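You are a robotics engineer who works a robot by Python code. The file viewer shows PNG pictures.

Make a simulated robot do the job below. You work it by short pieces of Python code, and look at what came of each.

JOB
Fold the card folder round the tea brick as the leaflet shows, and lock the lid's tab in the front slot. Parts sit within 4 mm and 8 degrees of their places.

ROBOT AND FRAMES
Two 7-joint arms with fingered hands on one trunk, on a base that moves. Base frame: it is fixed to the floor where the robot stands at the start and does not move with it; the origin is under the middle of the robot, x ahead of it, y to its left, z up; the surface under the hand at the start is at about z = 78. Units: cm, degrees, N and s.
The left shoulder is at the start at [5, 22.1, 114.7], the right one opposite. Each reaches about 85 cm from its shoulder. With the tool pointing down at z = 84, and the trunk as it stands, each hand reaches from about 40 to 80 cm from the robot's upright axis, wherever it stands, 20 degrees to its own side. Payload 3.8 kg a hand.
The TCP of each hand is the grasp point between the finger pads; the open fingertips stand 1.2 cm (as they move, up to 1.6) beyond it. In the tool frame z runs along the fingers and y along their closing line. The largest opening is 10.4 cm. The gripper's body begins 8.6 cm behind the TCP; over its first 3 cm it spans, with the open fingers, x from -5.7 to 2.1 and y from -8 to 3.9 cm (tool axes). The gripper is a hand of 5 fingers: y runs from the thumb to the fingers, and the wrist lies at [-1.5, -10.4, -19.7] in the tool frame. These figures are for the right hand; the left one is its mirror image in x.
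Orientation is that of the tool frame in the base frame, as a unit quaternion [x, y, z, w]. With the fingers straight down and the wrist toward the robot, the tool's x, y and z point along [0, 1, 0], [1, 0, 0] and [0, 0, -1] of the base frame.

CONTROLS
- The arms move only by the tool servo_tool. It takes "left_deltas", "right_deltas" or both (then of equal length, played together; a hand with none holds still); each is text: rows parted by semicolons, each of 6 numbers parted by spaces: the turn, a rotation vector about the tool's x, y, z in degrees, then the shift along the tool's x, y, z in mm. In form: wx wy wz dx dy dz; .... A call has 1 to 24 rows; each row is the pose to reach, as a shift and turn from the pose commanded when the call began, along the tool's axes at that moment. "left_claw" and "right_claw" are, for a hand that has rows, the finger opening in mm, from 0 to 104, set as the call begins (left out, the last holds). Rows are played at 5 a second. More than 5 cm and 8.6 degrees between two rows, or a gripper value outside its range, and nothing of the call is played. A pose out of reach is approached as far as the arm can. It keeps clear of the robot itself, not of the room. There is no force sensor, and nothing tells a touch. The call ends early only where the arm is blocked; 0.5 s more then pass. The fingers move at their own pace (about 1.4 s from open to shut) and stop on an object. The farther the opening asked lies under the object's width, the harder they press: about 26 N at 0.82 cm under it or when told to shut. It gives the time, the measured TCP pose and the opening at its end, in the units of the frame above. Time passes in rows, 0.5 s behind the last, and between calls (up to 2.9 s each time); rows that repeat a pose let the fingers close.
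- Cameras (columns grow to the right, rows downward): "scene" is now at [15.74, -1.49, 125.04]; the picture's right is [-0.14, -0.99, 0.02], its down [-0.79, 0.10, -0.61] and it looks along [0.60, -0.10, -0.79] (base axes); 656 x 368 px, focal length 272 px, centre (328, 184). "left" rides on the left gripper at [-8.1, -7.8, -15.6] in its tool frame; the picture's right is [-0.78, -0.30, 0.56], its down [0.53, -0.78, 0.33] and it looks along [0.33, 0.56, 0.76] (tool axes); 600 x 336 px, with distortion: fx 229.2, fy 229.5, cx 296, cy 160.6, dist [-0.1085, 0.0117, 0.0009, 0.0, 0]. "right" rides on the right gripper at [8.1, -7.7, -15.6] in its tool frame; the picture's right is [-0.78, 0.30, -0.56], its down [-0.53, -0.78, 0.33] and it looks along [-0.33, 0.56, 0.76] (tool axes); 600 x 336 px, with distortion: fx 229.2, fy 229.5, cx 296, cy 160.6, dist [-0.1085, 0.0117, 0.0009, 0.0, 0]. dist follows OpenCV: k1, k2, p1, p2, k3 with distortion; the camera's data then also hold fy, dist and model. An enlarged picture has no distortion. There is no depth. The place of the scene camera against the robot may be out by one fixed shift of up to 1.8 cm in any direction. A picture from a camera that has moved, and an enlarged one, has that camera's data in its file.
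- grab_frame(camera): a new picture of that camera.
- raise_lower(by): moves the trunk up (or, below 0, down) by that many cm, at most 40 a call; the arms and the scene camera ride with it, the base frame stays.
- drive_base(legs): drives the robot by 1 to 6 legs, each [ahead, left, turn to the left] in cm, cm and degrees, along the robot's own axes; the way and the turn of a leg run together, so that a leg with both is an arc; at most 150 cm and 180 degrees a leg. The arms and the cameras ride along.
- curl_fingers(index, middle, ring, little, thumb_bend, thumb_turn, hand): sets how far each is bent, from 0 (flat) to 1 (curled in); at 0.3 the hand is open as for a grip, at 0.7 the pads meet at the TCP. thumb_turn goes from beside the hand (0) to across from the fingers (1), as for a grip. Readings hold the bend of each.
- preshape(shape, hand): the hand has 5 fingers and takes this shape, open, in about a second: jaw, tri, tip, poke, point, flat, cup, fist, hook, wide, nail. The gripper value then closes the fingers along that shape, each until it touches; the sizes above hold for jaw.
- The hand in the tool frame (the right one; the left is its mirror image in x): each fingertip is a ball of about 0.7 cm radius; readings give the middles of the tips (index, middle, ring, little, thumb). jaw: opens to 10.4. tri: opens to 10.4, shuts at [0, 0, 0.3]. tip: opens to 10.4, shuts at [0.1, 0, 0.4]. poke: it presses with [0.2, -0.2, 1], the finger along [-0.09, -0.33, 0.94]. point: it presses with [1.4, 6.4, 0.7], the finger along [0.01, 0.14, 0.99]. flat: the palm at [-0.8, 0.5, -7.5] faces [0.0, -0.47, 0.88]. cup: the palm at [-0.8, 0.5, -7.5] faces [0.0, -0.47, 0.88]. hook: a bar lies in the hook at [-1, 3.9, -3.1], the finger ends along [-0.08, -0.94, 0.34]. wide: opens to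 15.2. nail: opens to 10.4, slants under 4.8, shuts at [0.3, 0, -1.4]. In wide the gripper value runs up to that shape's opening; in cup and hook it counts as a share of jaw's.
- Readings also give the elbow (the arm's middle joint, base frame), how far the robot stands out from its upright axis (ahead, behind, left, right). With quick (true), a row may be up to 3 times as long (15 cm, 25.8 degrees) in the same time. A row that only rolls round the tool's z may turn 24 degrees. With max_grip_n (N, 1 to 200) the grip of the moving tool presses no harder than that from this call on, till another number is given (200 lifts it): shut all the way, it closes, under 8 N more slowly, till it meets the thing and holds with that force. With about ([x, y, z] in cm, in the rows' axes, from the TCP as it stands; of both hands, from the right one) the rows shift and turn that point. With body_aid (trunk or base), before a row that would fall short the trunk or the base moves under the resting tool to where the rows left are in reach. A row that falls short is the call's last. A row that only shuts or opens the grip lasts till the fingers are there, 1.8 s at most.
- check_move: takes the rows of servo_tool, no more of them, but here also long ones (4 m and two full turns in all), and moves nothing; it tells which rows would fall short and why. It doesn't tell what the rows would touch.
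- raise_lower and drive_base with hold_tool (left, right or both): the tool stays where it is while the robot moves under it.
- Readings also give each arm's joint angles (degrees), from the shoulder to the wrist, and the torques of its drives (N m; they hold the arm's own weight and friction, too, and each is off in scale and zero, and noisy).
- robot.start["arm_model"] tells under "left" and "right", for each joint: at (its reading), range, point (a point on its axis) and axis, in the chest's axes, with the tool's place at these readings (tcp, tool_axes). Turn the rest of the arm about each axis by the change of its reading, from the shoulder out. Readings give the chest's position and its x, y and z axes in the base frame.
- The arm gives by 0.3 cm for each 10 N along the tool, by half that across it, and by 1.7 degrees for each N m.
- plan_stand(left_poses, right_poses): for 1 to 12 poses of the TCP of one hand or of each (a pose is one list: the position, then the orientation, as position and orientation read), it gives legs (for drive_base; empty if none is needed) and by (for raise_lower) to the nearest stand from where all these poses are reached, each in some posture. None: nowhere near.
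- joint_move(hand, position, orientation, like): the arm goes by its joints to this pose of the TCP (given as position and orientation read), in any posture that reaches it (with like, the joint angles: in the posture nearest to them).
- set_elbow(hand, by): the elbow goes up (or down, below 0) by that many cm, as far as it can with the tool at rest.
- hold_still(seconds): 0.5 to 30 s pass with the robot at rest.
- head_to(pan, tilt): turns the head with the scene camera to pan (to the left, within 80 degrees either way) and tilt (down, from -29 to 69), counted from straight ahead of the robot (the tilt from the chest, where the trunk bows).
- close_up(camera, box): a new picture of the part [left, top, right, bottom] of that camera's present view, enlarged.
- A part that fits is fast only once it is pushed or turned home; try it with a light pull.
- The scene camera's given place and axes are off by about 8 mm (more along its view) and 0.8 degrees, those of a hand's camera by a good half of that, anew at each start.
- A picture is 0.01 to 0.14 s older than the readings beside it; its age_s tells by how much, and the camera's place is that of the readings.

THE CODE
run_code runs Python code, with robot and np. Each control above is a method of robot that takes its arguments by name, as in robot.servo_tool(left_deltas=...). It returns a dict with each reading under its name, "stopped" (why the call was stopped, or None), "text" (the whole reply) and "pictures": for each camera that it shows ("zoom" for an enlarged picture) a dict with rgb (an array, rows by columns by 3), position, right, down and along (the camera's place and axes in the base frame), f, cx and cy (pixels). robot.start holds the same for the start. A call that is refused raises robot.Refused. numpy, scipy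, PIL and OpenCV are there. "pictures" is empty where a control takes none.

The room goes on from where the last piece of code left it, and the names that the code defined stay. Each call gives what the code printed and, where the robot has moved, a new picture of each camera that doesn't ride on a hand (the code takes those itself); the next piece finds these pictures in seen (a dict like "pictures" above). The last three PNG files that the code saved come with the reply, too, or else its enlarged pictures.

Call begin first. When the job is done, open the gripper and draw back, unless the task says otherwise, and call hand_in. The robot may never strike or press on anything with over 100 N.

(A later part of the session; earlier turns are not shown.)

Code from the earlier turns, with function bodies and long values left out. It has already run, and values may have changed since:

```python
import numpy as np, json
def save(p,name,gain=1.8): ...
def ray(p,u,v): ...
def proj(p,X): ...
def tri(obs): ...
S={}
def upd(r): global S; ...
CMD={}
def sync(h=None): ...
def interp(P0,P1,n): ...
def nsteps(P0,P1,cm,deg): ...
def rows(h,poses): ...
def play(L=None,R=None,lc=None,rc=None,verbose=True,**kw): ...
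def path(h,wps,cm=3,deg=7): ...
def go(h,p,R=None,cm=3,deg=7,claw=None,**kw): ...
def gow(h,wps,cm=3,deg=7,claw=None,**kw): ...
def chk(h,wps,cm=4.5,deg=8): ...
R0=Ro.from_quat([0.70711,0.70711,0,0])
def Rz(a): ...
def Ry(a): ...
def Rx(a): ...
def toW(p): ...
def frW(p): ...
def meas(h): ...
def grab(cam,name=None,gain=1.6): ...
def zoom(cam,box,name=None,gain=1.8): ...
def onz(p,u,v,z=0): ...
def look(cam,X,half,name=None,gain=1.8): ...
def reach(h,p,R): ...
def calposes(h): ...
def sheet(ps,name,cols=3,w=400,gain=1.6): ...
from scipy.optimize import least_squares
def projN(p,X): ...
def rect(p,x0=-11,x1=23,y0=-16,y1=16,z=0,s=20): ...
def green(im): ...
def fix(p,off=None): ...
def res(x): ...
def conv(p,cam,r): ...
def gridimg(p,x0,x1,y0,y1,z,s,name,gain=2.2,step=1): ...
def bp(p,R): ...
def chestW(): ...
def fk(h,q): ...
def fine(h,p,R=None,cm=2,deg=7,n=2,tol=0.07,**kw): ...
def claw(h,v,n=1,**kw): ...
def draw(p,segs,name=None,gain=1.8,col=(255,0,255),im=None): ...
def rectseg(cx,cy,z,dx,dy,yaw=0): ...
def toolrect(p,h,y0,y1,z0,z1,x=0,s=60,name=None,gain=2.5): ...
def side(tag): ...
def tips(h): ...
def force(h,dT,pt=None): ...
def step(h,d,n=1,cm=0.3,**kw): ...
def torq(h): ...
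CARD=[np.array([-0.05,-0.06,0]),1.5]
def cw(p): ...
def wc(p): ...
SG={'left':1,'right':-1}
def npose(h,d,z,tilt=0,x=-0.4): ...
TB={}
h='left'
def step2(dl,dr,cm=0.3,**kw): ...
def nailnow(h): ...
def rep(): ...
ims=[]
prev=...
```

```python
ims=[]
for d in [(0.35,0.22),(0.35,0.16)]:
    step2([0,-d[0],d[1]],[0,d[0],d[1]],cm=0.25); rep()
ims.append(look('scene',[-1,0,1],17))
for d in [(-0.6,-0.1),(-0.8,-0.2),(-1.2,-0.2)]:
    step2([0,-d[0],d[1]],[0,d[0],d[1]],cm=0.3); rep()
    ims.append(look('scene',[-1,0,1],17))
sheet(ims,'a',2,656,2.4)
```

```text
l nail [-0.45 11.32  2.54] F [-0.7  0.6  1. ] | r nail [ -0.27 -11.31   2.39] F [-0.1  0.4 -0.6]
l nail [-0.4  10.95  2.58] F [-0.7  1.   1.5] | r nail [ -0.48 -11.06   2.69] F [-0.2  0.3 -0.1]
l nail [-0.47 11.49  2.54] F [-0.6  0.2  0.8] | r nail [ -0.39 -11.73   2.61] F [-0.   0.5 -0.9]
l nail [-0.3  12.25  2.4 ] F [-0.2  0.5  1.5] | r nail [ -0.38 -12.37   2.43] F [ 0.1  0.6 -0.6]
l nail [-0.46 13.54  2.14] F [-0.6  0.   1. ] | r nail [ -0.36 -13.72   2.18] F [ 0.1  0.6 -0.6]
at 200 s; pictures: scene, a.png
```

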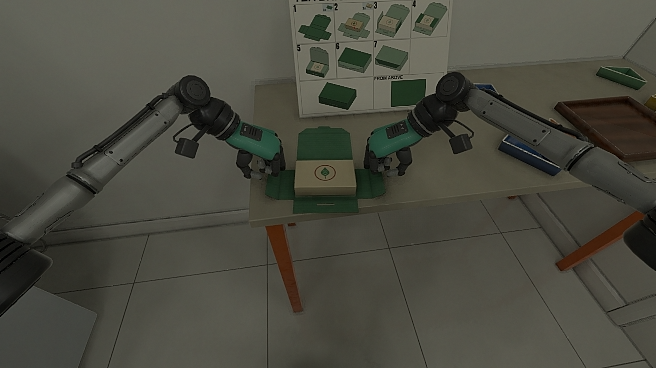

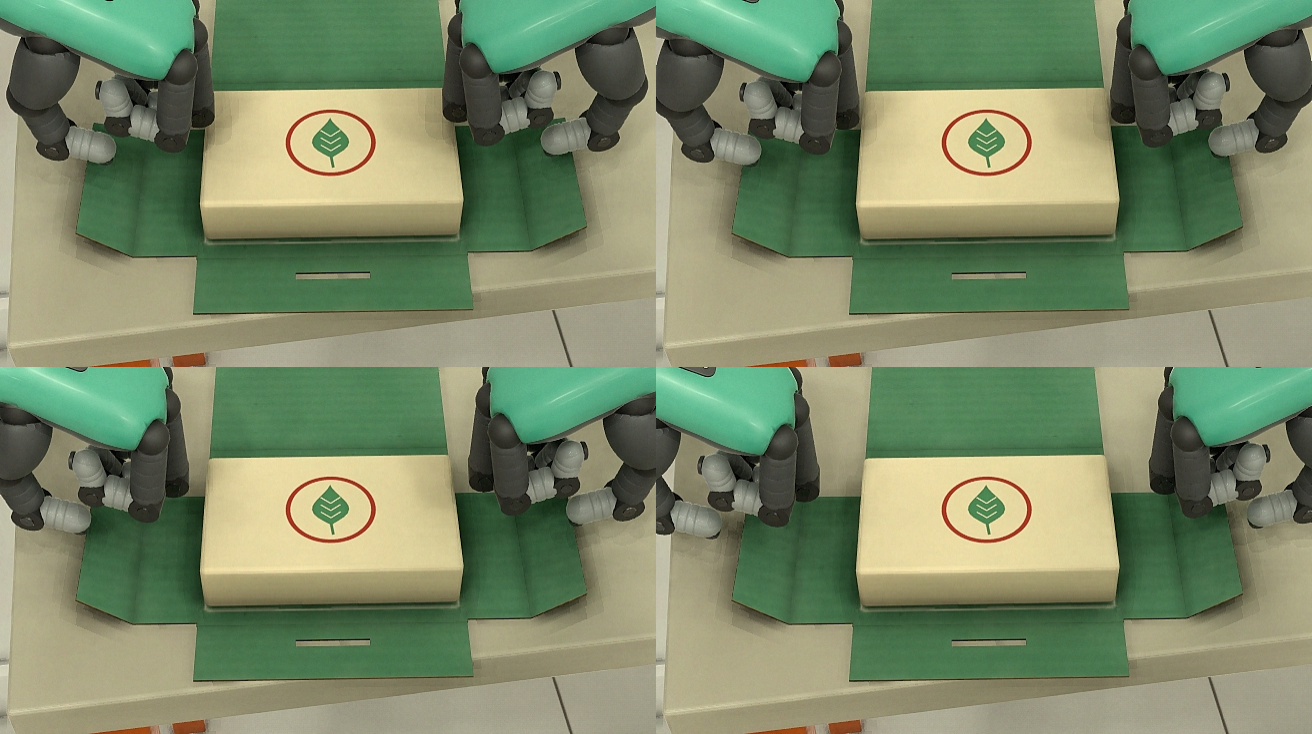

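```python
ANG=dict(wl=0,fl=25,wr=0,fr=25,fw=0,bw=0,lid=0,lip=0,tab=0)
def chain(d0,Ls,As,z0=0.06):
    P=[np.array([d0,z0])]; a=0
    for L,A in zip(Ls,As):
        a+=A; P.append(P[-1]+L*np.array([np.cos(np.radians(a)),np.sin(np.radians(a))]))
    return P
def model(A=None,card=None):
    A=ANG if A is None else A; K={}; segs=[]
    for s,n in((1,'l'),(-1,'r')):
        P=chain(6.76,[3.25,3.0],[A['w'+n],A['f'+n]])
        f=[[x,s*p[0],p[1]] for x,p in zip([-4.69,-4.69,-4.1],P)]; b=[[x,s*p[0],p[1]] for x,p in zip([3.96,3.96,3.42],P)]
        for i in range(3): K[n+'f%d'%i]=f[i]; K[n+'b%d'%i]=b[i]
        segs+=[f+b[::-1],[f[1],b[1]]]
    P=chain(4.87,[3.29],[A['fw']]); u=(P[1]-P[0])/3.29
    q=lambda t,y:[-(P[0]+u*t)[0],y,(P[0]+u*t)[1]]
    K.update(fwl=q(3.29,6.76),fwr=q(3.29,-6.76),fl0=q(0,6.76),fr0=q(0,-6.76),sl0=q(.98,1.83),sl1=q(1.38,1.83),sr0=q(.98,-1.83),sr1=q(1.38,-1.83))
    segs+=[[K['fl0'],K['fwl'],K['fwr'],K['fr0'],K['fl0']],[K['sl0'],K['sl1'],K['sr1'],K['sr0'],K['sl0']]]
    P=chain(4.11,[3.47,9.2,2.23,0.78],[A['bw'],A['lid'],A['lip'],A['tab']])
    q=lambda p,y:[p[0],y,p[1]]
    Lp=[q(P[0],6.76),q(P[1],6.76),q(P[2],6.74),q(P[3],4.78),q(P[3],1.68),q((P[3]+P[4])/2,1.68),q(P[4],1.3)]; Rp=[[a,-b,c] for a,b,c in Lp]
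    for i in range(7): K['Bl%d'%i]=Lp[i]; K['Br%d'%i]=Rp[i]
    segs+=[Lp+Rp[::-1],[Lp[1],Rp[1]],[Lp[2],Rp[2]],[Lp[4],Rp[4]]]
    for n,(x,y) in dict(kfl=(-1,1),kfr=(-1,-1),kbl=(1,1),kbr=(1,-1)).items(): K[n]=[x*3.85,y*6.35,3.1]
    c=CARD if card is None else card; T=lambda X:c[0]+Rz(c[1]).apply(np.array(X,float))
    return {k:T(v) for k,v in K.items()},[T(s) for s in segs]
def fit(obs,free,pose=True,apply=True):
    def unpack(x):
        A=dict(ANG); A.update(zip(free,x[3:])); return A,([np.array([x[0],x[1],0]),x[2]] if pose else CARD)
    def f(x):
        K,_=model(*unpack(x)); return np.concatenate([(proj(p,K[k])-[u,v])*np.linalg.norm(K[k]-p['position'])/p['f'] for p,k,u,v in obs]+[1e-4*(x-x0)])
    x0=np.r_[CARD[0][:2],CARD[1],[ANG[k] for k in free]]; s=least_squares(f,x0)
    A,c=unpack(s.x); print('card',c,{k:round(A[k],1) for k in free},'res',s.fun[:2*len(obs)])
    if apply: ANG.update(A); CARD[0],CARD[1]=c
p=ims[3]
fit([(p,'fwl',850-656,681-368),(p,'fwr',1129-656,675-368),(p,'lf1',789-656,624-368),(p,'rf1',1186-656,618-368),(p,'lf2',733-656,600-368),(p,'rf2',1242-656,594-368)],['fl','fr'])
draw(p,model()[1],'a',2.4);
```

```text
card [array([ 0.  , -0.17,  0.  ]), np.float64(1.814147700761676)] {'fl': np.float64(26.9), 'fr': np.float64(22.0)} res [-0.02 -0.    0.01  0.04 -0.02  0.02  0.03 -0.03 -0.06 -0.03  0.06 -0.02]
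at 200 s; pictures: a.png
```

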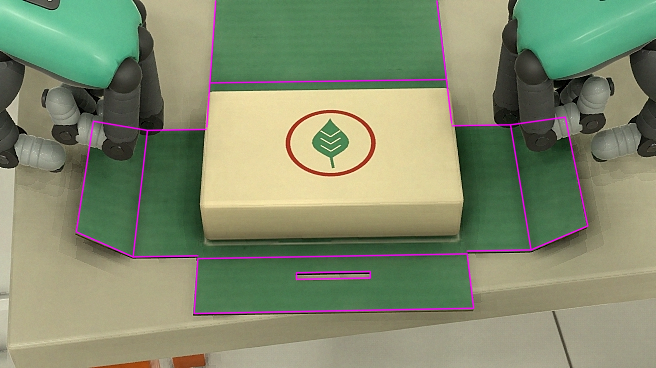

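```python
step2([0,2,5],[0,-2,5],cm=1.5)
for h in('left','right'):
    upd(robot.curl_fingers(index=0.15,middle=0.15,ring=0.15,little=0.15,hand=h))
for h in('left','right'):
    upd(robot.curl_fingers(thumb_bend=0.8,thumb_turn=1,hand=h))
upd(robot.hold_still(seconds=2)); sync()
for h in('left','right'): print(S[h+'_fingertips'],S[h+'_bend'])
def tpose(h,d,z,tilt,x=-0.4,f=4,yaw=None):
    s=SG[h]; R=Rz(CARD[1])*Rz(-90*s if yaw is None else yaw)*Ry(-tilt)*R0
    return cw([x,s*d,z])-R.apply(TIP[h][f]),R
TIP={h:np.array(S[h+'_fingertips']) for h in SG}
def go2(PL,PR,cm=1.5,deg=6,**kw):
    n=max(nsteps(CMD['left'],PL,cm,deg),nsteps(CMD['right'],PR,cm,deg))
    return play(L=interp(CMD['left'],PL,n),R=interp(CMD['right'],PR,n),**kw)
def chk2(Ls,Rs): return robot.check_move(left_deltas=rows('left',Ls),right_deltas=rows('right',Rs))['text']
W=[(15,5,28),(14.2,1.1,28),(11,3,30),(7.4,2.3,45)]
print(chk2([tpose('left',*w) for w in W],[tpose('right',*w) for w in W]))
```

```text
[[-0.92, 7.97, -0.79], [1.12, 8.42, -0.22], [3.03, 8.03, -0.91], [4.84, 6.72, -2.62], [-1.57, 0.58, -0.31]] [0.14, 0.15, 0.15, 0.15, 0.92, 0.72]
[[0.85, 7.81, -0.66], [-1.11, 8.37, -0.26], [-3.04, 8.05, -0.94], [-4.81, 6.68, -2.67], [1.12, 0.68, -0.27]] [0.17, 0.15, 0.15, 0.15, 0.88, 0.78]
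every row is in reach
left fingertips at the last pose, as now bent (base frame): [[53.6, 13.2, 85.8], [55.5, 12.2, 85.8], [57.5, 12.5, 85.9], [59.7, 14.2, 86.2], [53.9, 18.1, 80.2]]
right fingertips at the last pose, as now bent (base frame): [[52.3, 8.1, 85.6], [54.3, 8.5, 85.7], [56.0, 7.4, 85.8], [57.4, 4.9, 86.2], [51.1, 3.5, 80.2]]
at 208 s; pictures: scene
```

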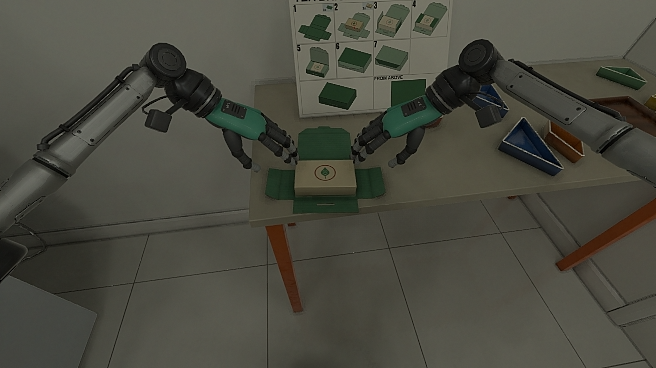

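```python
go2(tpose('left',15,6,28),tpose('right',15,6,28))
sync(); go2(tpose('left',14.2,1.6,28),tpose('right',14.2,1.6,28),cm=1)
sync(); go2(tpose('left',14.0,1.15,28),tpose('right',14.0,1.15,28),cm=0.5)
for h in SG: TB[h]=torq(h); print(wc(tips(h)))
a=look('scene',[-1,0,2],19,'a',2.4)
```

```text
left at [ 0.7  15.24  5.25] err [ 0.02  0.01 -0.2 ] rot 0.2 open 6.04
right at [  1.14 -15.69   5.29] err [-0.07 -0.08 -0.15] rot 0.2 open 6.14
left at [ 0.74 14.31  1.32] err [ 0.03 -0.12  0.27] rot 0.1 open 6.1
right at [  1.13 -14.66   1.2 ] err [-0.06  0.15  0.16] rot 0.2 open 6.3
left at [ 0.76 14.24  0.57] err [ 0.04  0.01 -0.03] rot 0.1 open 6.58
right at [  1.33 -14.61   0.47] err [ 0.15 -0.   -0.12] rot 0.5 open 6.1
[[ 0.28  7.71  5.01]
 [ 2.32  7.04  4.72]
 [ 4.23  7.71  5.15]
 [ 6.04  9.67  6.05]
 [-2.17 14.36  1.14]]
[[  0.06  -7.92   4.77]
 [  2.02  -7.19   4.58]
 [  3.95  -7.79   5.02]
 [  5.72  -9.81   5.91]
 [ -1.7  -14.19   1.05]]
at 212 s; pictures: scene, a.png
```

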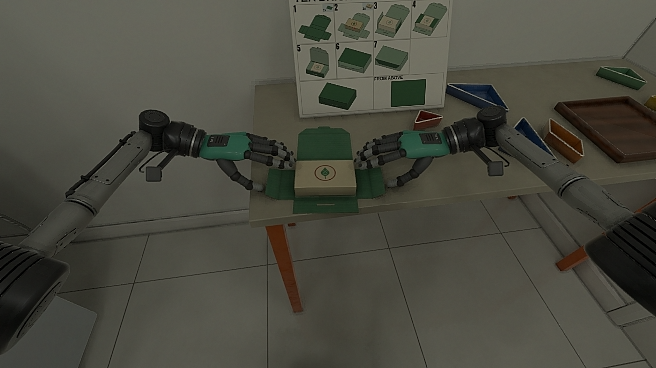

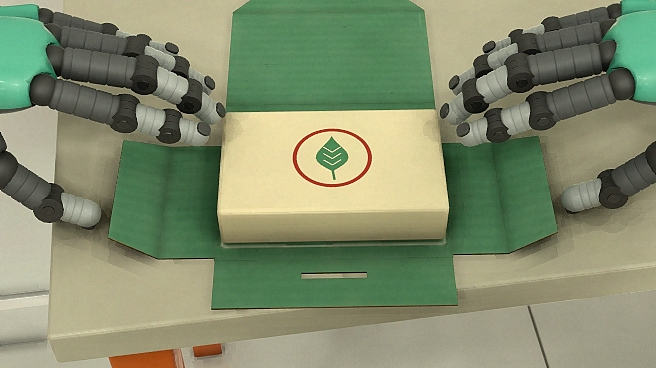

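```python
for i in range(3):
    upd(robot.hold_still(seconds=2)); print(S['left_fingertips'][4],S['left_bend'][4:],S['right_fingertips'][4],S['right_bend'][4:])
a=look('scene',[-1,14,2],7,'a',2.4); b=look('right',tips('right')[4],6,'b',2)
```

```text
[-4.21, 0.42, -0.84] [0.86, 0.47] [3.28, 0.45, -0.62] [0.9, 0.56]
[-4.96, 0.61, -1.34] [0.85, 0.37] [4.04, 0.48, -0.81] [0.87, 0.48]
[-5.74, 0.93, -1.97] [0.88, 0.29] [4.74, 0.73, -1.24] [0.88, 0.41]
at 218 s; pictures: scene, a.png, b.png
```

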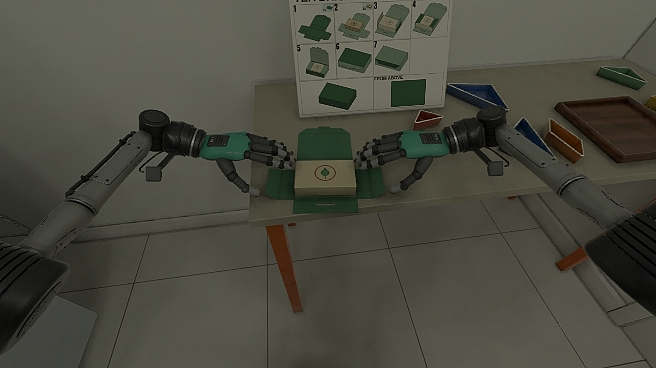

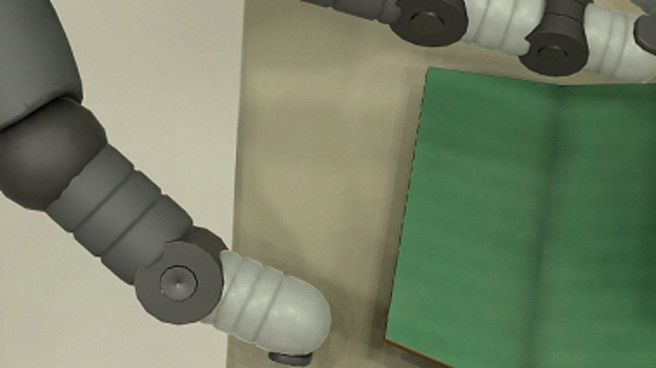

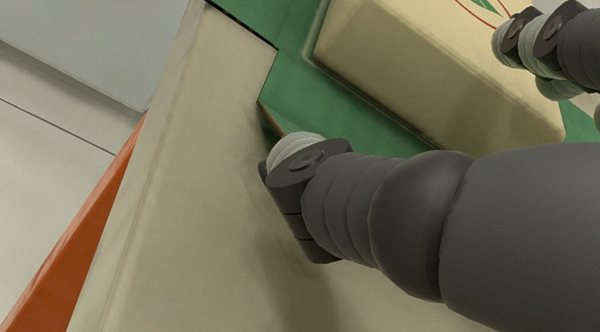

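```python
sync(); step2([0,2,4],[0,-2,4],cm=1.5)
for h in SG: upd(robot.preshape(shape='jaw',hand=h))
upd(robot.hold_still(seconds=1))
for h in SG: upd(robot.curl_fingers(index=0.15,middle=0.15,ring=0.15,little=0.15,thumb_bend=0.8,hand=h))
for i in range(4):
    upd(robot.hold_still(seconds=2)); print(S['left_fingertips'][4],S['left_bend'][4:],S['right_fingertips'][4],S['right_bend'][4:])
a=look('scene',[-1,0,4],22,'a',2.4)
```

```text
[-0.19, 0.66, -0.26] [0.86, 0.86] [0.26, 0.82, -0.54] [0.9, 0.85]
[-0.31, 0.77, -0.43] [0.9, 0.86] [0.29, 0.87, -0.35] [0.91, 0.86]
[-0.3, 0.81, -0.26] [0.88, 0.85] [0.36, 0.75, -0.35] [0.9, 0.83]
[-0.33, 0.76, -0.36] [0.89, 0.85] [0.36, 0.75, -0.35] [0.9, 0.84]
at 233 s; pictures: scene, a.png
```

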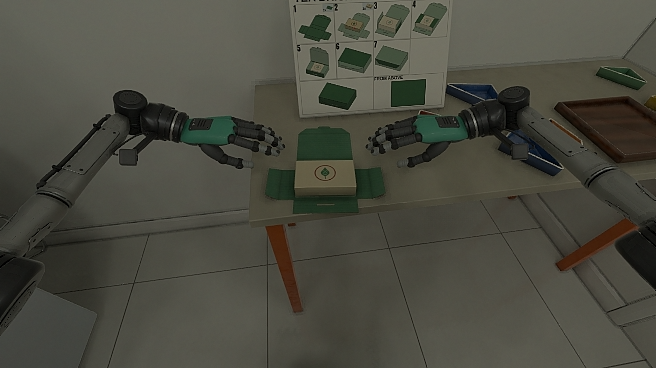

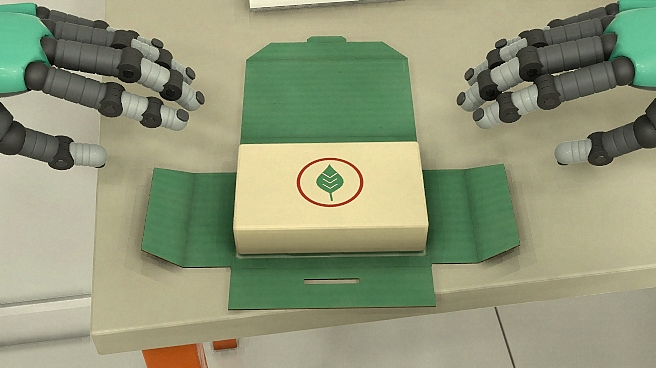

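```python
def T2(d,z,tilt,cm=0.5,x=-0.4,dl=0,**kw):
    for h in SG: TIP[h]=np.array(S[h+'_fingertips'])
    return go2(tpose('left',d+dl,z,tilt,x),tpose('right',d,z,tilt,x),cm=cm,verbose=False,**kw)
def rep():
    print(' | '.join('%s tip %s F %s'%(h[0],wc(tips(h)[4]),np.round(force(h,torq(h)-TB[h]),1)) for h in('left','right')))
sync(); T2(14.4,1.8,28,cm=1.2); sync(); T2(14.0,1.1,28)
for h in SG: TB[h]=torq(h)
rep(); ims=[]
for d,z in [(13.45,1.1),(13.1,1.5),(12.7,1.9),(12.2,2.3)]:
    T2(d,z,28,cm=0.25,dl=-0.1); rep(); ims.append(look('scene',[-1,0,2],18))
sheet(ims,'a',2,656,2.4)
```

```text
l tip [-0.38 14.4   1.  ] F [-0. -0. -0.] | r tip [ -0.39 -14.     0.78] F [-0. -0. -0.]
l tip [-0.4  13.6   1.05] F [-0.6  0.1  0.8] | r tip [ -1.84 -13.35   1.79] F [ 0.2 -0.1 -2.3]
l tip [-0.9 13.   1.8] F [-0.8  0.3 -0.5] | r tip [  0.76 -13.48   0.86] F [2.6 0.2 6.4]
l tip [-0.3  12.7   1.99] F [-0.6 -0.3  0.1] | r tip [ -0.67 -13.11   2.23] F [-0.1 -0.2 -2.3]
l tip [-0.41 12.06  2.29] F [-0.6  1.6  0.1] | r tip [ -0.37 -12.12   2.5 ] F [-0.7 -1.1 -1.7]
at 242 s; pictures: scene, a.png
```

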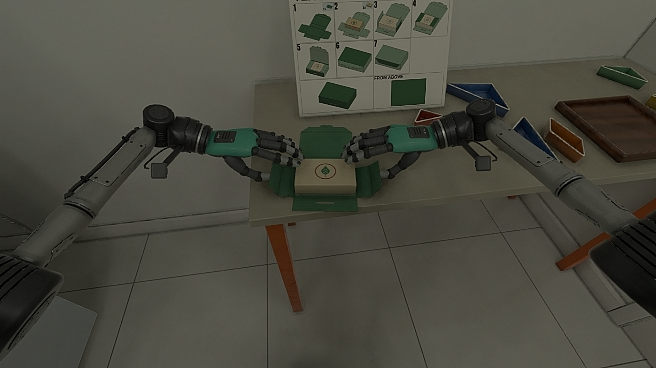

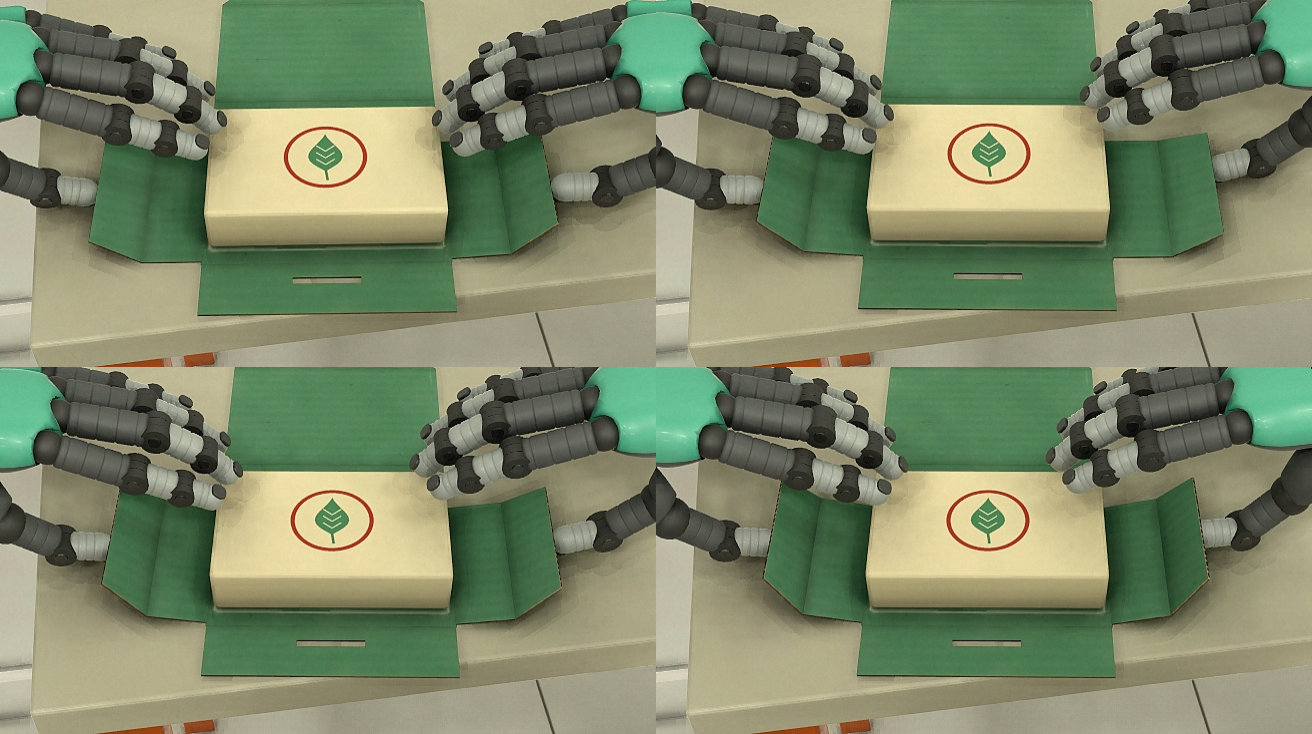

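```python
TIP['left'][4]=[-0.33,0.76,-0.36]; TIP['right'][4]=[0.36,0.76,-0.36]
def T2(d,z,tilt,cm=0.5,x=-0.4,dl=0,**kw):
    return go2(tpose('left',d+dl,z,tilt,x),tpose('right',d,z,tilt,x),cm=cm,deg=3,verbose=False,**kw)
ims=[]
for d,z,t in [(11.3,2.7,29),(10.5,3.0,31),(9.7,3.1,34),(9.0,3.0,37)]:
    T2(d,z,t,cm=0.3); rep(); print(S['left_fingertips'][4],S['right_fingertips'][4]); ims.append(look('scene',[-1,0,2],18))
sheet(ims,'a',2,656,2.4)
```

```text
l tip [-0.77 11.67  2.39] F [-0.8  1.1 -0.1] | r tip [ -0.31 -12.43   2.55] F [-0.4 -1.2 -2. ]
[-0.77, 0.35, -0.26] [0.27, -0.31, -0.76]
l tip [-0.66 10.83  2.82] F [-0.7  2.7  1. ] | r tip [ -0.88 -11.63   2.81] F [ 0.6 -1.5 -2. ]
[-0.77, 0.35, -0.26] [0.93, -0.33, -0.81]
l tip [-0.86 10.06  2.86] F [-0.4  3.   1.6] | r tip [ -0.08 -10.71   3.23] F [-0.4 -2.3 -1.1]
[-0.77, 0.35, -0.26] [0.09, -0.13, -0.91]
l tip [-0.87  9.46  2.72] F [-0.   4.3  1.3] | r tip [ -0.89 -10.     2.97] F [ 0.1 -2.9 -1.1]
[-0.77, 0.35, -0.26] [0.83, -0.16, -0.99]
at 247 s; pictures: scene, a.png
```

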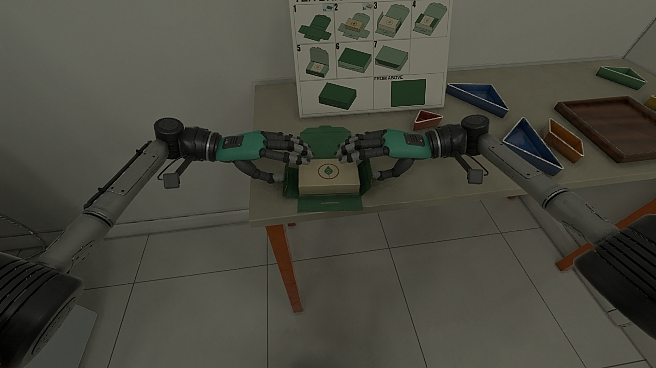

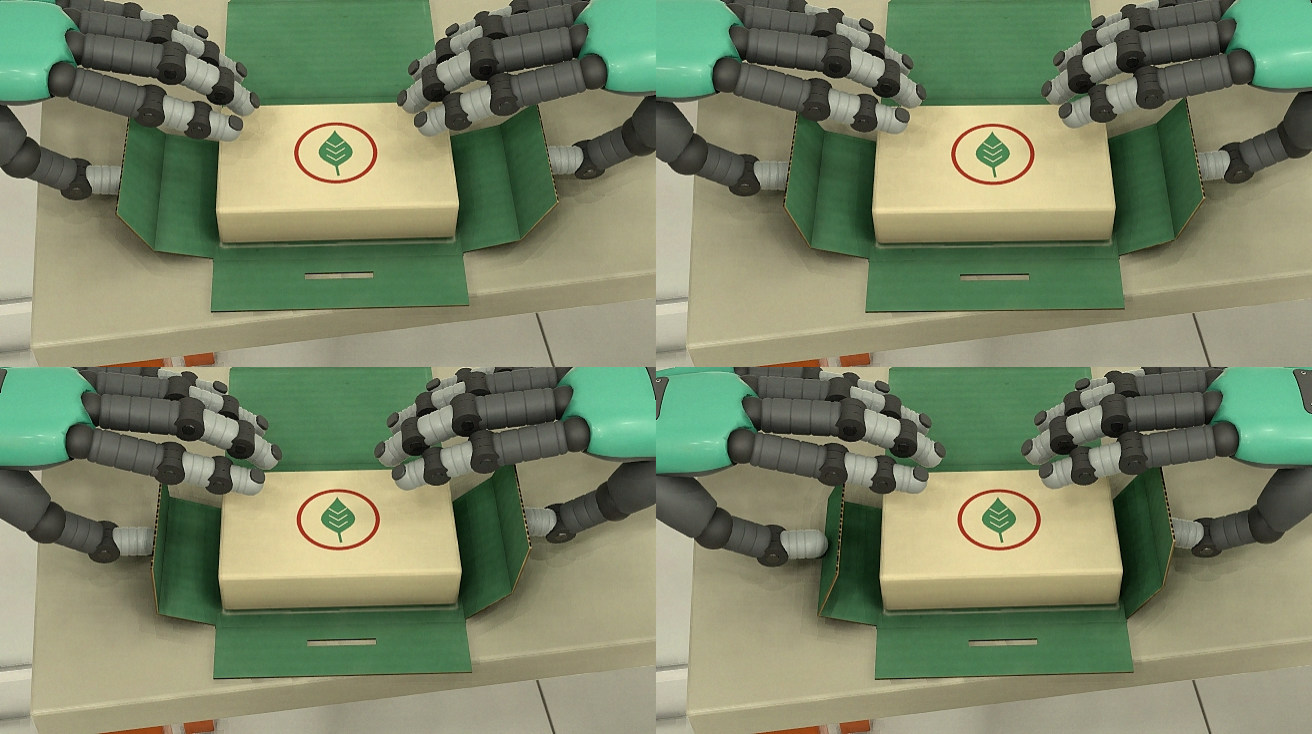

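```python
p=ims[3]
fit([(p,'fwl',875-656,678-368),(p,'fwr',1133-656,671-368),(p,'lf1',819-656,614-368),(p,'rf1',1166-656,585-368),(p,'lf2',838-656,573-368),(p,'rf2',1174-656,539-368)],['wl','fl','wr','fr'])
T2(11,2.4,33,cm=0.5); T2(13.5,1.6,28,cm=0.6); rep()
a=look('scene',[-1,0,2],16,'a',2.4)
```

```text
card [array([ 0.47, -0.85,  0.  ]), np.float64(2.6712863332838275)] {'wl': np.float64(19.6), 'fl': np.float64(96.2), 'wr': np.float64(55.4), 'fr': np.float64(31.8)} res [ 0.03 -0.    0.02 -0.05 -0.03  0.01 -0.03  0.04  0.   -0.02 -0.    0.03]
l tip [-0.87 13.81  1.3 ] F [-0.2  0.1  0.5] | r tip [ -0.66 -14.55   2.15] F [ 0.3 -0.1 -2. ]
at 251 s; pictures: scene, a.png
```

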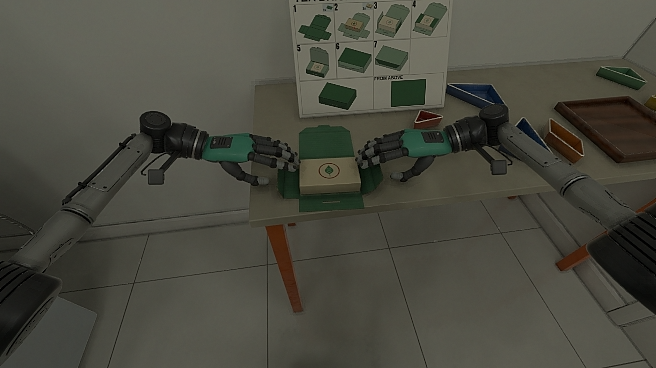

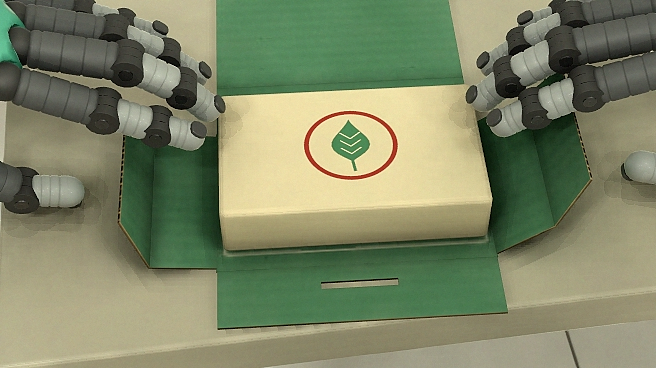

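```python
p=a
fit([(p,'fwl',218,329),(p,'fwr',507,312),(p,'lf1',149,267),(p,'rf1',556,227),(p,'lf2',119,221),(p,'rf2',592,177)],['wl','fl','wr','fr'])
K,sg=model(); draw(p,sg+[[K['kfl'],K['kfr'],K['kbr'],K['kbl'],K['kfl']]],'a',2.4);
print(S['left_fingertips'][4],S['right_fingertips'][4])
```

```text
card [array([ 0.53, -1.04,  0.  ]), np.float64(4.629012756288173)] {'wl': np.float64(8.2), 'fl': np.float64(61.4), 'wr': np.float64(34.8), 'fr': np.float64(27.3)} res [-0.   -0.    0.04 -0.01 -0.01 -0.01 -0.01 -0.05  0.    0.01 -0.02  0.07]
[-0.77, 0.35, -0.26] [0.72, -0.04, -1.22]
at 251 s; pictures: a.png
```

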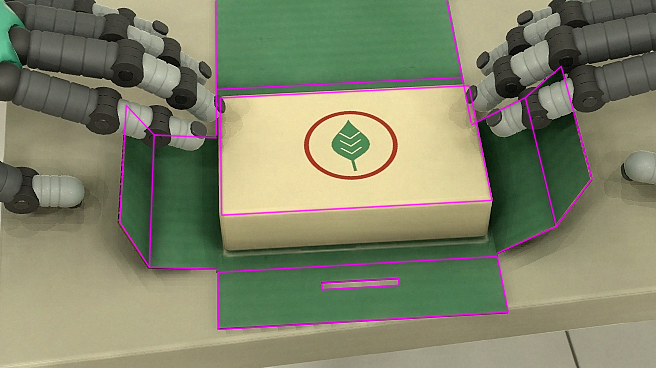

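```python
sync(); step2([0,0.3,4],[0,-0.3,4],cm=1); step2([0,3,2],[0,-3,2],cm=1.5)
for h in SG: upd(robot.preshape(shape='jaw',hand=h))
play(L=[CMD['left']]*10,R=[CMD['right']]*10,lc=70,rc=70)
for h in SG: TIP[h]=np.array(S[h+'_fingertips']); print(TIP[h].tolist())
W=[(14,5,45),(11.6,1.0,45),(9.5,2.4,48),(7.3,2.3,52)]
print(chk2([tpose('left',*w) for w in W],[tpose('right',*w) for w in W]))
a=look('scene',[-1,0,2],16,'a',2.4)
```

```text
left at [-0.56 16.53  6.91] err [-0.01  0.12  0.  ] rot 0.2 open 6.86
right at [  1.38 -17.98   6.9 ] err [-0.06  0.08 -0.19] rot 0.0 open 7.15
[[-0.6, 4.17, 0.43], [1.05, 4.21, 0.4], [2.73, 4.26, -0.03], [4.25, 4.32, -1.31], [-0.04, -4.26, 0.28]]
[[0.59, 4.2, 0.38], [-1.07, 4.19, 0.41], [-2.76, 4.31, 0.06], [-4.26, 4.43, -1.28], [-0.01, -4.32, 0.4]]
every row is in reach
left fingertips at the last pose, as now bent (base frame): [[52.7, 12.0, 86.9], [54.4, 11.8, 86.9], [56.0, 11.8, 87.3], [57.7, 12.6, 88.1], [54.1, 17.2, 80.4]]
right fingertips at the last pose, as now bent (base frame): [[51.9, 8.0, 86.8], [53.6, 7.8, 86.8], [55.1, 7.3, 87.1], [56.6, 6.1, 88.1], [51.7, 2.6, 80.2]]
at 259 s; pictures: scene, a.png
```

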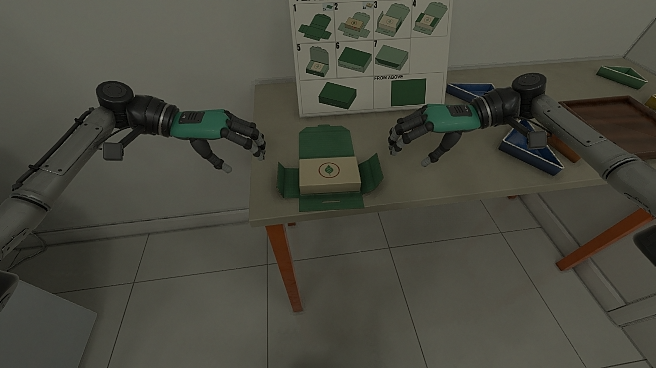

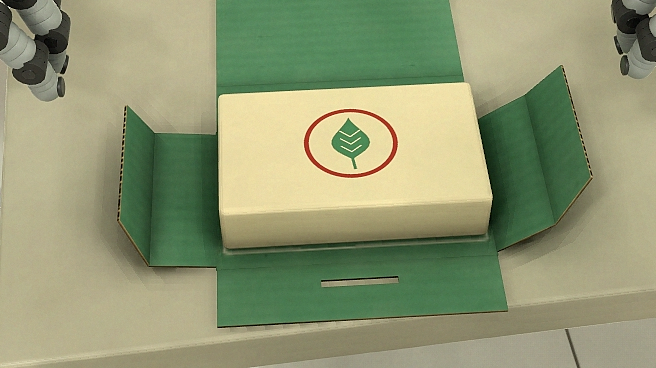

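```python
def T2(L,R,tilt,cm=0.4,x=-0.4,**kw):
    return go2(tpose('left',L[0],L[1],tilt,x),tpose('right',R[0],R[1],tilt,x),cm=cm,deg=4,verbose=False,**kw)
sync(); T2((15,5),(15,5),45,cm=1.5); sync(); T2((13,1.5),(13,1.5),45,cm=1); sync(); T2((11.6,1.15),(10.3,1.2),45,cm=0.6)
for h in SG: TB[h]=torq(h)
rep(); print(toW(S['left_elbow']),toW(S['right_elbow']))
ims=[look('scene',[-1,-1,2],17)]
for L,R in [((11.0,1.2),(9.8,1.2)),((10.4,2.2),(9.6,1.5)),((9.8,2.65),(9.4,1.75))]:
    T2(L,R,45,cm=0.3); rep(); ims.append(look('scene',[-1,-1,2],17))
sheet(ims,'a',2,656,2.4)
```

```text
l tip [-0.36 11.81  0.86] F [-0. -0. -0.] | r tip [ -0.36 -10.35   1.12] F [-0. -0. -0.]
[-33.28  32.28  15.51] [-27.39 -30.41  20.84]
l tip [-0.5  11.3   1.11] F [ 0.4 -1.4 -0.5] | r tip [-0.58 -9.75  1.01] F [-0.3 -0.3 -0.4]
l tip [-0.39 10.76  1.87] F [-0.2 -0.1 -0.4] | r tip [-0.24 -9.45  1.47] F [-0.2 -0.4 -0.1]
l tip [-0.27  9.97  2.55] F [-0.3  1.5 -0.5] | r tip [-0.34 -9.57  1.73] F [ 0.  -0.9 -0.4]
at 267 s; pictures: scene, a.png
```

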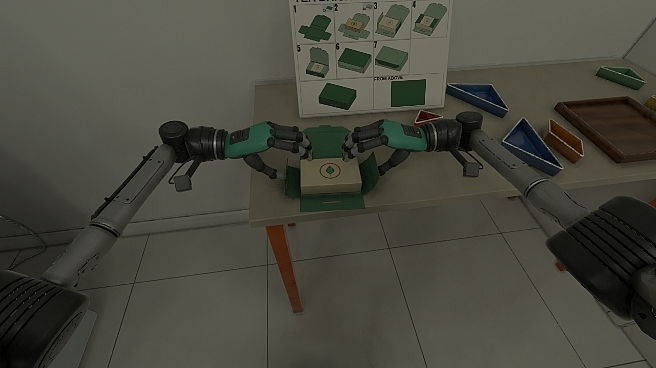

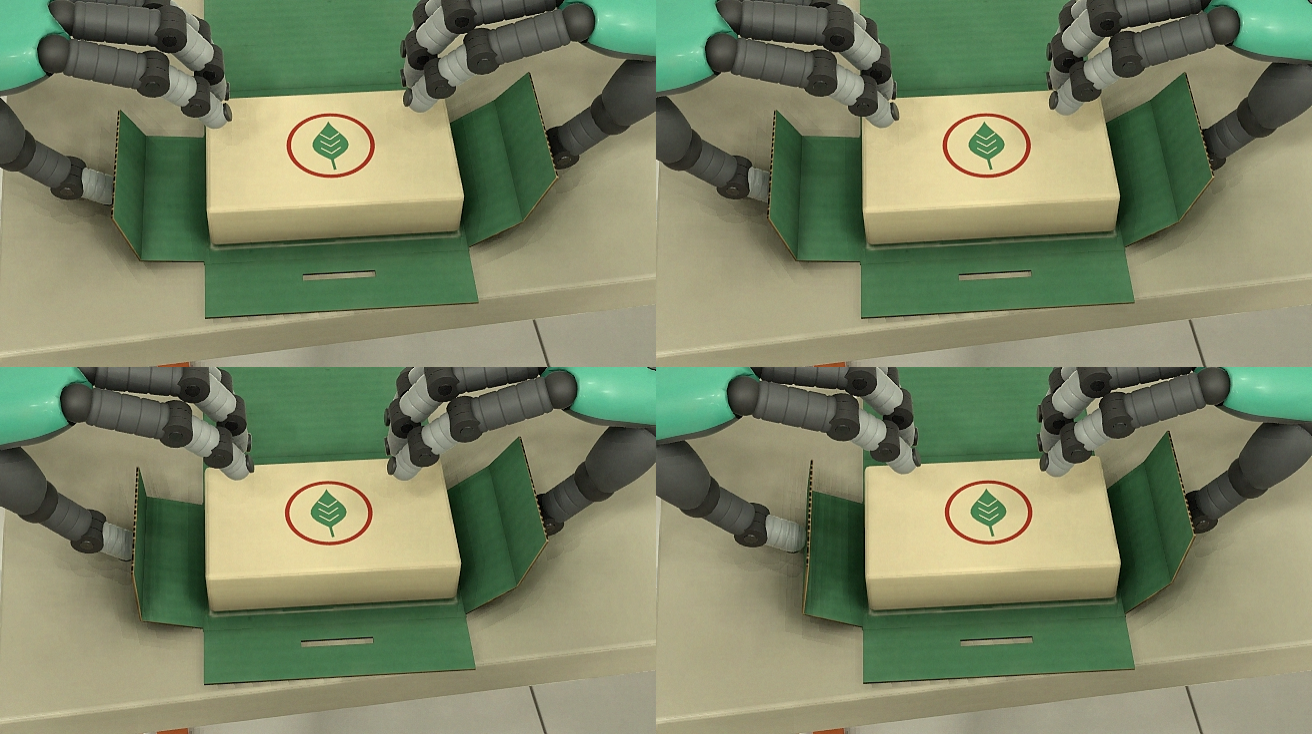

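```python
ims=[]
for L,R in [((9.25,3.2),(9.2,1.95)),((8.6,3.6),(9.0,2.1))]:
    T2(L,R,46,cm=0.3); rep(); ims.append(look('scene',[-1,-1,2],17))
T2((10.2,3.0),(9.6,1.6),45,cm=0.4); T2((11.3,1.8),(9.9,1.4),45,cm=0.5); rep(); ims.append(look('scene',[-1,-1,2],17))
sheet(ims,'a',2,656,2.4)
```

```text
l tip [-0.3   9.61  2.91] F [-0.1  0.5 -0.7] | r tip [-0.42 -9.37  2.03] F [-0.4 -2.   0.3]
l tip [-0.21  8.89  3.34] F [-0.4  0.1 -0.5] | r tip [-0.35 -9.1   2.17] F [-0.6 -1.5 -0.5]
l tip [-0.36 11.55  1.6 ] F [ 0.4  0.4 -0. ] | r tip [ -0.49 -10.02   1.33] F [-0.2  0.7 -0.5]
at 272 s; pictures: scene, a.png
```

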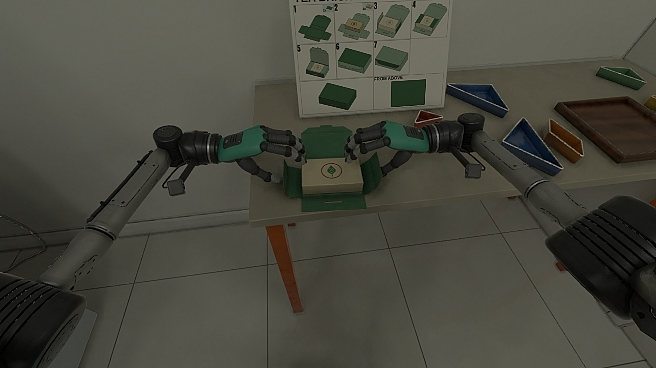

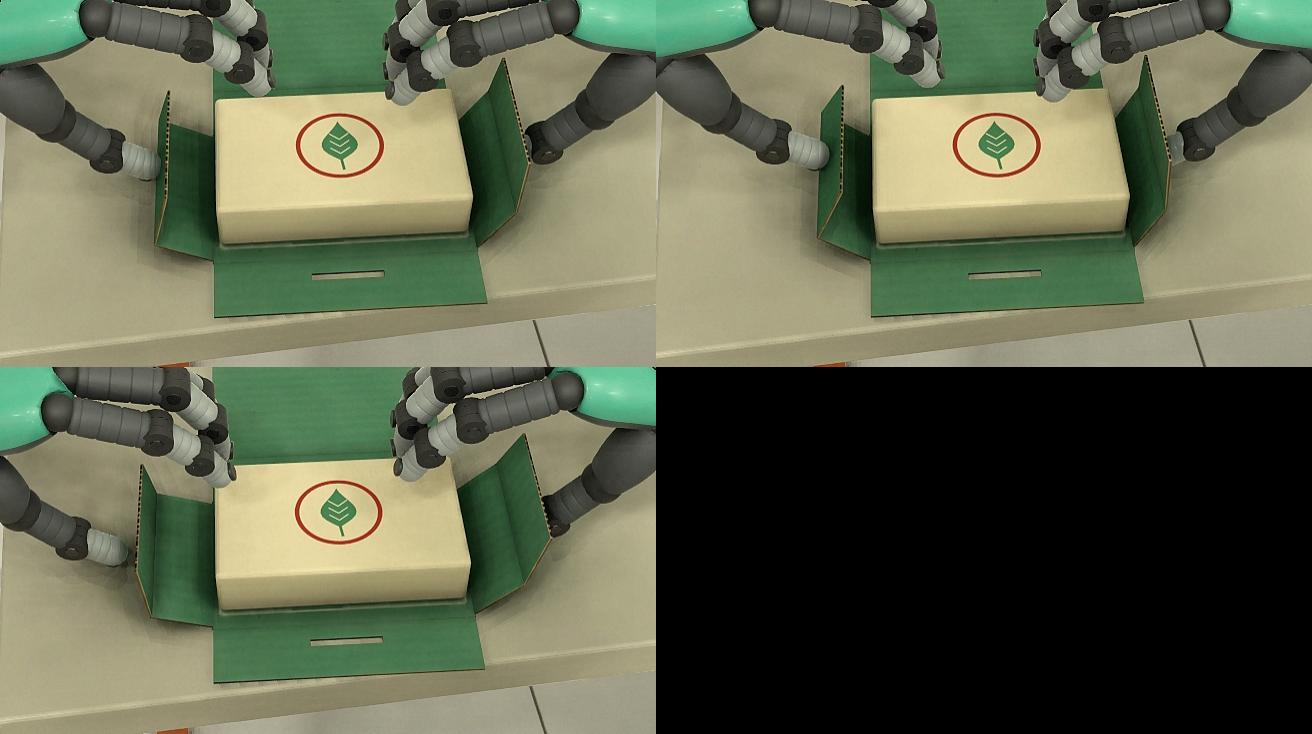

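```python
p=ims[1]
fit([(p,'fwl',871-656,316),(p,'fwr',1143-656,302),(p,'lf1',818-656,237),(p,'rf1',1167-656,210),(p,'lf2',841-656,192),(p,'rf2',1170-656,160)],['wl','fl','wr','fr'])
p=ims[2]
fit([(p,'fwl',214,683-368),(p,'fwr',485,668-368),(p,'lf1',151,617-368),(p,'rf1',524,584-368),(p,'lf2',136,570-368),(p,'rf2',551,538-368)],['wl','fl','wr','fr'])
rep(); print(CMD['left'][0]-meas('left')[0],CMD['right'][0]-meas('right')[0])
```

```text
card [array([ 0.67, -1.56,  0.  ]), np.float64(4.1281692000190375)] {'wl': np.float64(40.4), 'fl': np.float64(77.3), 'wr': np.float64(64.7), 'fr': np.float64(28.1)} res [-0.01  0.02  0.03  0.01 -0.02 -0.01  0.   -0.03  0.   -0.01  0.    0.02]
card [array([ 0.7 , -1.54,  0.  ]), np.float64(4.254207618486331)] {'wl': np.float64(20.3), 'fl': np.float64(61.5), 'wr': np.float64(44.1), 'fr': np.float64(25.8)} res [-0.02  0.   -0.02  0.03  0.01 -0.02  0.02 -0.    0.    0.02  0.01 -0.03]
l tip [-0.56 12.06  1.6 ] F [ 0.4  0.4 -0. ] | r tip [-0.55 -9.5   1.33] F [-0.2  0.7 -0.5]
[ 0.09 -0.24  0.08] [0.11 0.08 0.12]
at 272 s; pictures: none, as the robot has not moved
```

```python
sync(); T2((11.0,1.1),(9.5,1.45),45,cm=0.4); rep()
ims=[]
for L,R,t in [((10.5,1.1),(9.4,1.5),45),((10.1,1.55),(9.35,1.55),45),((9.6,2.05),(9.25,1.7),46),((9.1,2.35),(9.05,2.0),47),((8.4,2.65),(8.45,2.45),49),((7.7,2.7),(7.75,2.65),51)]:
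    T2(L,R,t,cm=0.3); rep(); ims.append(look('scene',[-1,-1.5,2],15))
sheet(ims,'a',3,500,2.4)
```

```text
l tip [-0.3  11.07  0.9 ] F [-0.   0.7  0.1] | r tip [-0.25 -9.45  1.63] F [-0.3  0.  -0.6]
l tip [-0.19 10.64  0.91] F [ 0.5  1.3 -0.3] | r tip [-0.35 -9.41  1.63] F [-0.1  0.3 -0.3]
l tip [-0.49 10.24  1.17] F [-0.2  3.   0.3] | r tip [-0.33 -9.26  1.7 ] F [-0.5 -0.9 -0.2]
l tip [-0.24  9.63  1.94] F [ 0.   1.2 -0.4] | r tip [-0.27 -9.26  1.9 ] F [-0.2 -0.9 -0.4]
l tip [-0.27  9.18  2.25] F [ 0.1  2.5 -0.3] | r tip [-0.45 -9.1   2.05] F [ 0.2 -0.8 -0.4]
l tip [-0.32  8.39  2.63] F [-0.4  2.9  0.2] | r tip [-0.22 -8.48  2.73] F [ 0.2 -1.  -1.3]
l tip [-0.3   7.58  2.76] F [0.2 2.2 0. ] | r tip [-0.37 -7.79  2.62] F [ 0.4 -2.5 -1. ]
at 280 s; pictures: scene, a.png
```

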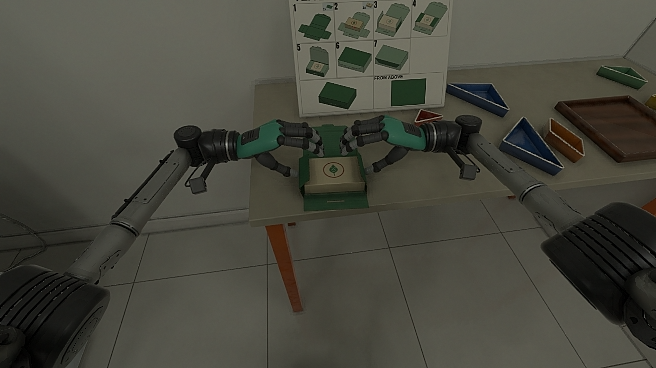

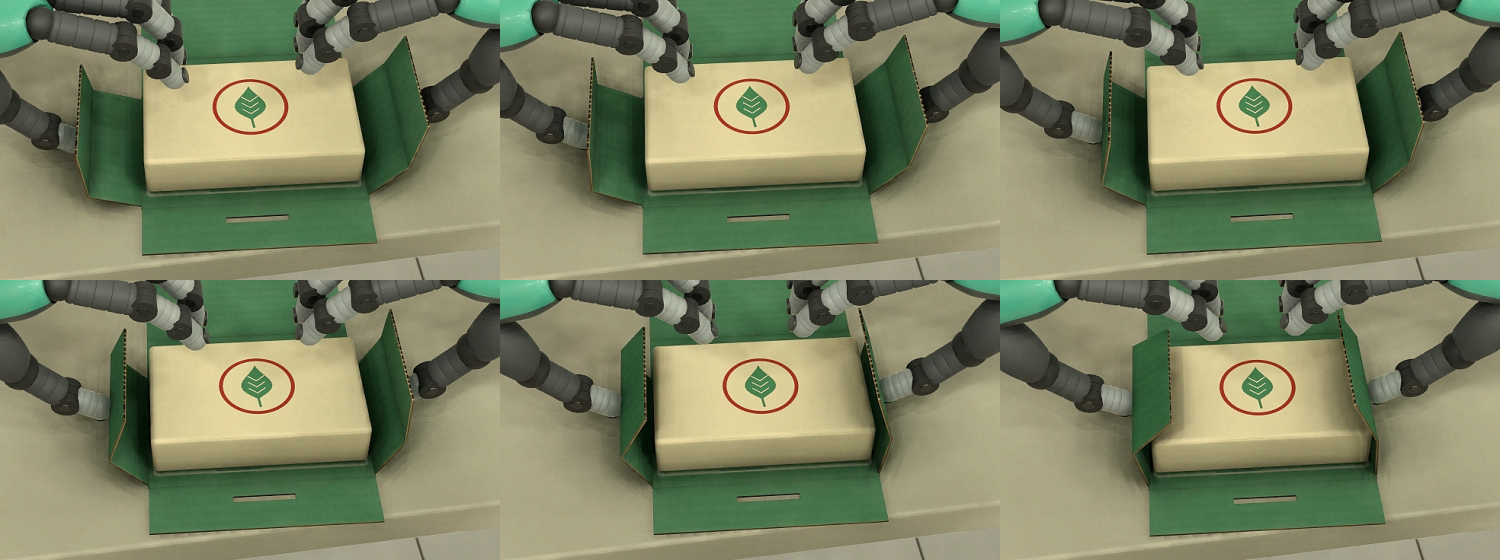

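```python
for d in (7.4,7.15,6.95,6.8):
    T2((d,2.7),(d,2.65),52,cm=0.2); rep()
    Fl=force('left',torq('left')-TB['left']); Fr=force('right',torq('right')-TB['right'])
    if Fl[1]-Fr[1]>12: break
a=look('scene',[-1,-1.5,2],12,'a',2.4)
for i in range(2):
    upd(robot.hold_still(seconds=3)); rep()
b=look('left',cw([0,6,2]),10,'b',1.8); c=look('right',cw([0,-6,2]),10,'c',1.8)
```

```text
l tip [-0.19  7.35  2.7 ] F [ 0.3  2.5 -0.1] | r tip [-0.57 -7.54  2.84] F [ 0.4 -2.6 -1.2]
l tip [-0.15  7.28  2.46] F [0.3 4.3 1.3] | r tip [-0.4  -7.28  2.84] F [-0.4 -3.9 -0.2]
l tip [-0.39  7.31  2.56] F [1.1 5.5 1.1] | r tip [-0.47 -7.38  2.76] F [-0.3 -5.7  0.9]
l tip [-0.37  7.23  2.55] F [-0.1  6.6  0.8] | r tip [-0.38 -7.2   2.77] F [-0.2 -7.   0.1]
l tip [-0.19  7.19  2.51] F [-0.5  8.6 -0.4] | r tip [-0.44 -7.17  2.92] F [ 0.5 -8.7 -1.4]
l tip [-0.19  7.18  2.49] F [-0.3 10.  -0.2] | r tip [-0.44 -7.17  2.94] F [ 0.3 -9.1 -1.2]
at 289 s; pictures: scene, a.png, b.png, c.png
```

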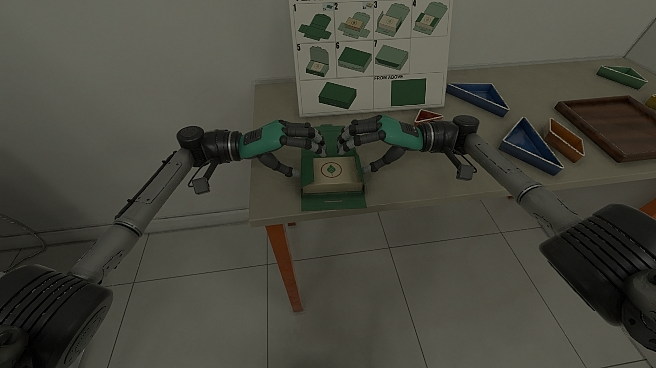

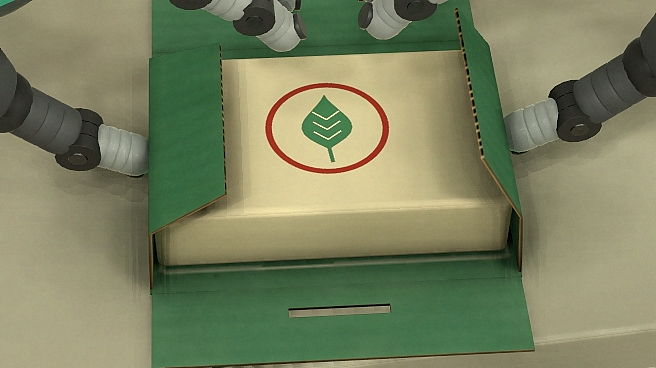

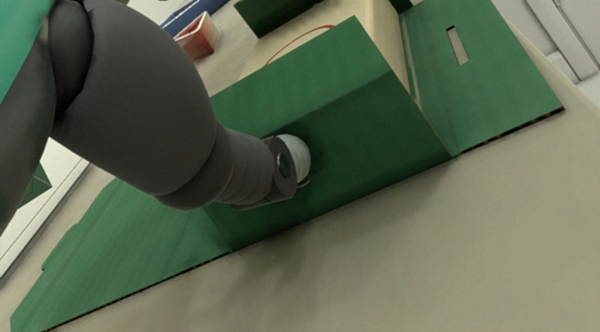

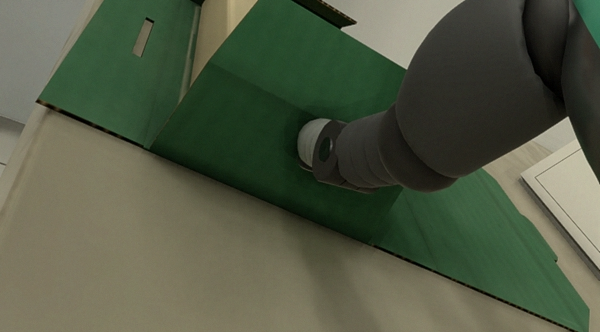

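```python
T2((8.0,2.7),(8.0,2.65),52,cm=0.3); T2((10.5,2.8),(10.5,2.8),52,cm=0.6); sync(); T2((11,6.5),(11,6.5),52,cm=1)
play(L=[CMD['left']]*6,R=[CMD['right']]*6,lc=40,rc=40)
for h in SG: TIP[h]=np.array(S[h+'_fingertips']); print(TIP[h].tolist())
a=look('scene',[-1,-1.5,2],13,'a',2.4)
```

```text
left at [-0.16  7.1   9.81] err [ 0.13  0.09 -0.22] rot 0.1 open 4.05
right at [  0.99 -10.17  10.06] err [ 0.06  0.04 -0.09] rot 0.2 open 3.98
[[-0.62, 2.7, 0.39], [1.11, 2.65, 0.44], [2.74, 2.8, 0.02], [4.2, 2.97, -1.11], [0.03, -2.79, 0.31]]
[[0.65, 2.62, 0.3], [-1.1, 2.75, 0.39], [-2.65, 2.76, 0.17], [-4.28, 3.01, -1.23], [0.04, -2.77, 0.29]]
at 296 s; pictures: scene, a.png
```

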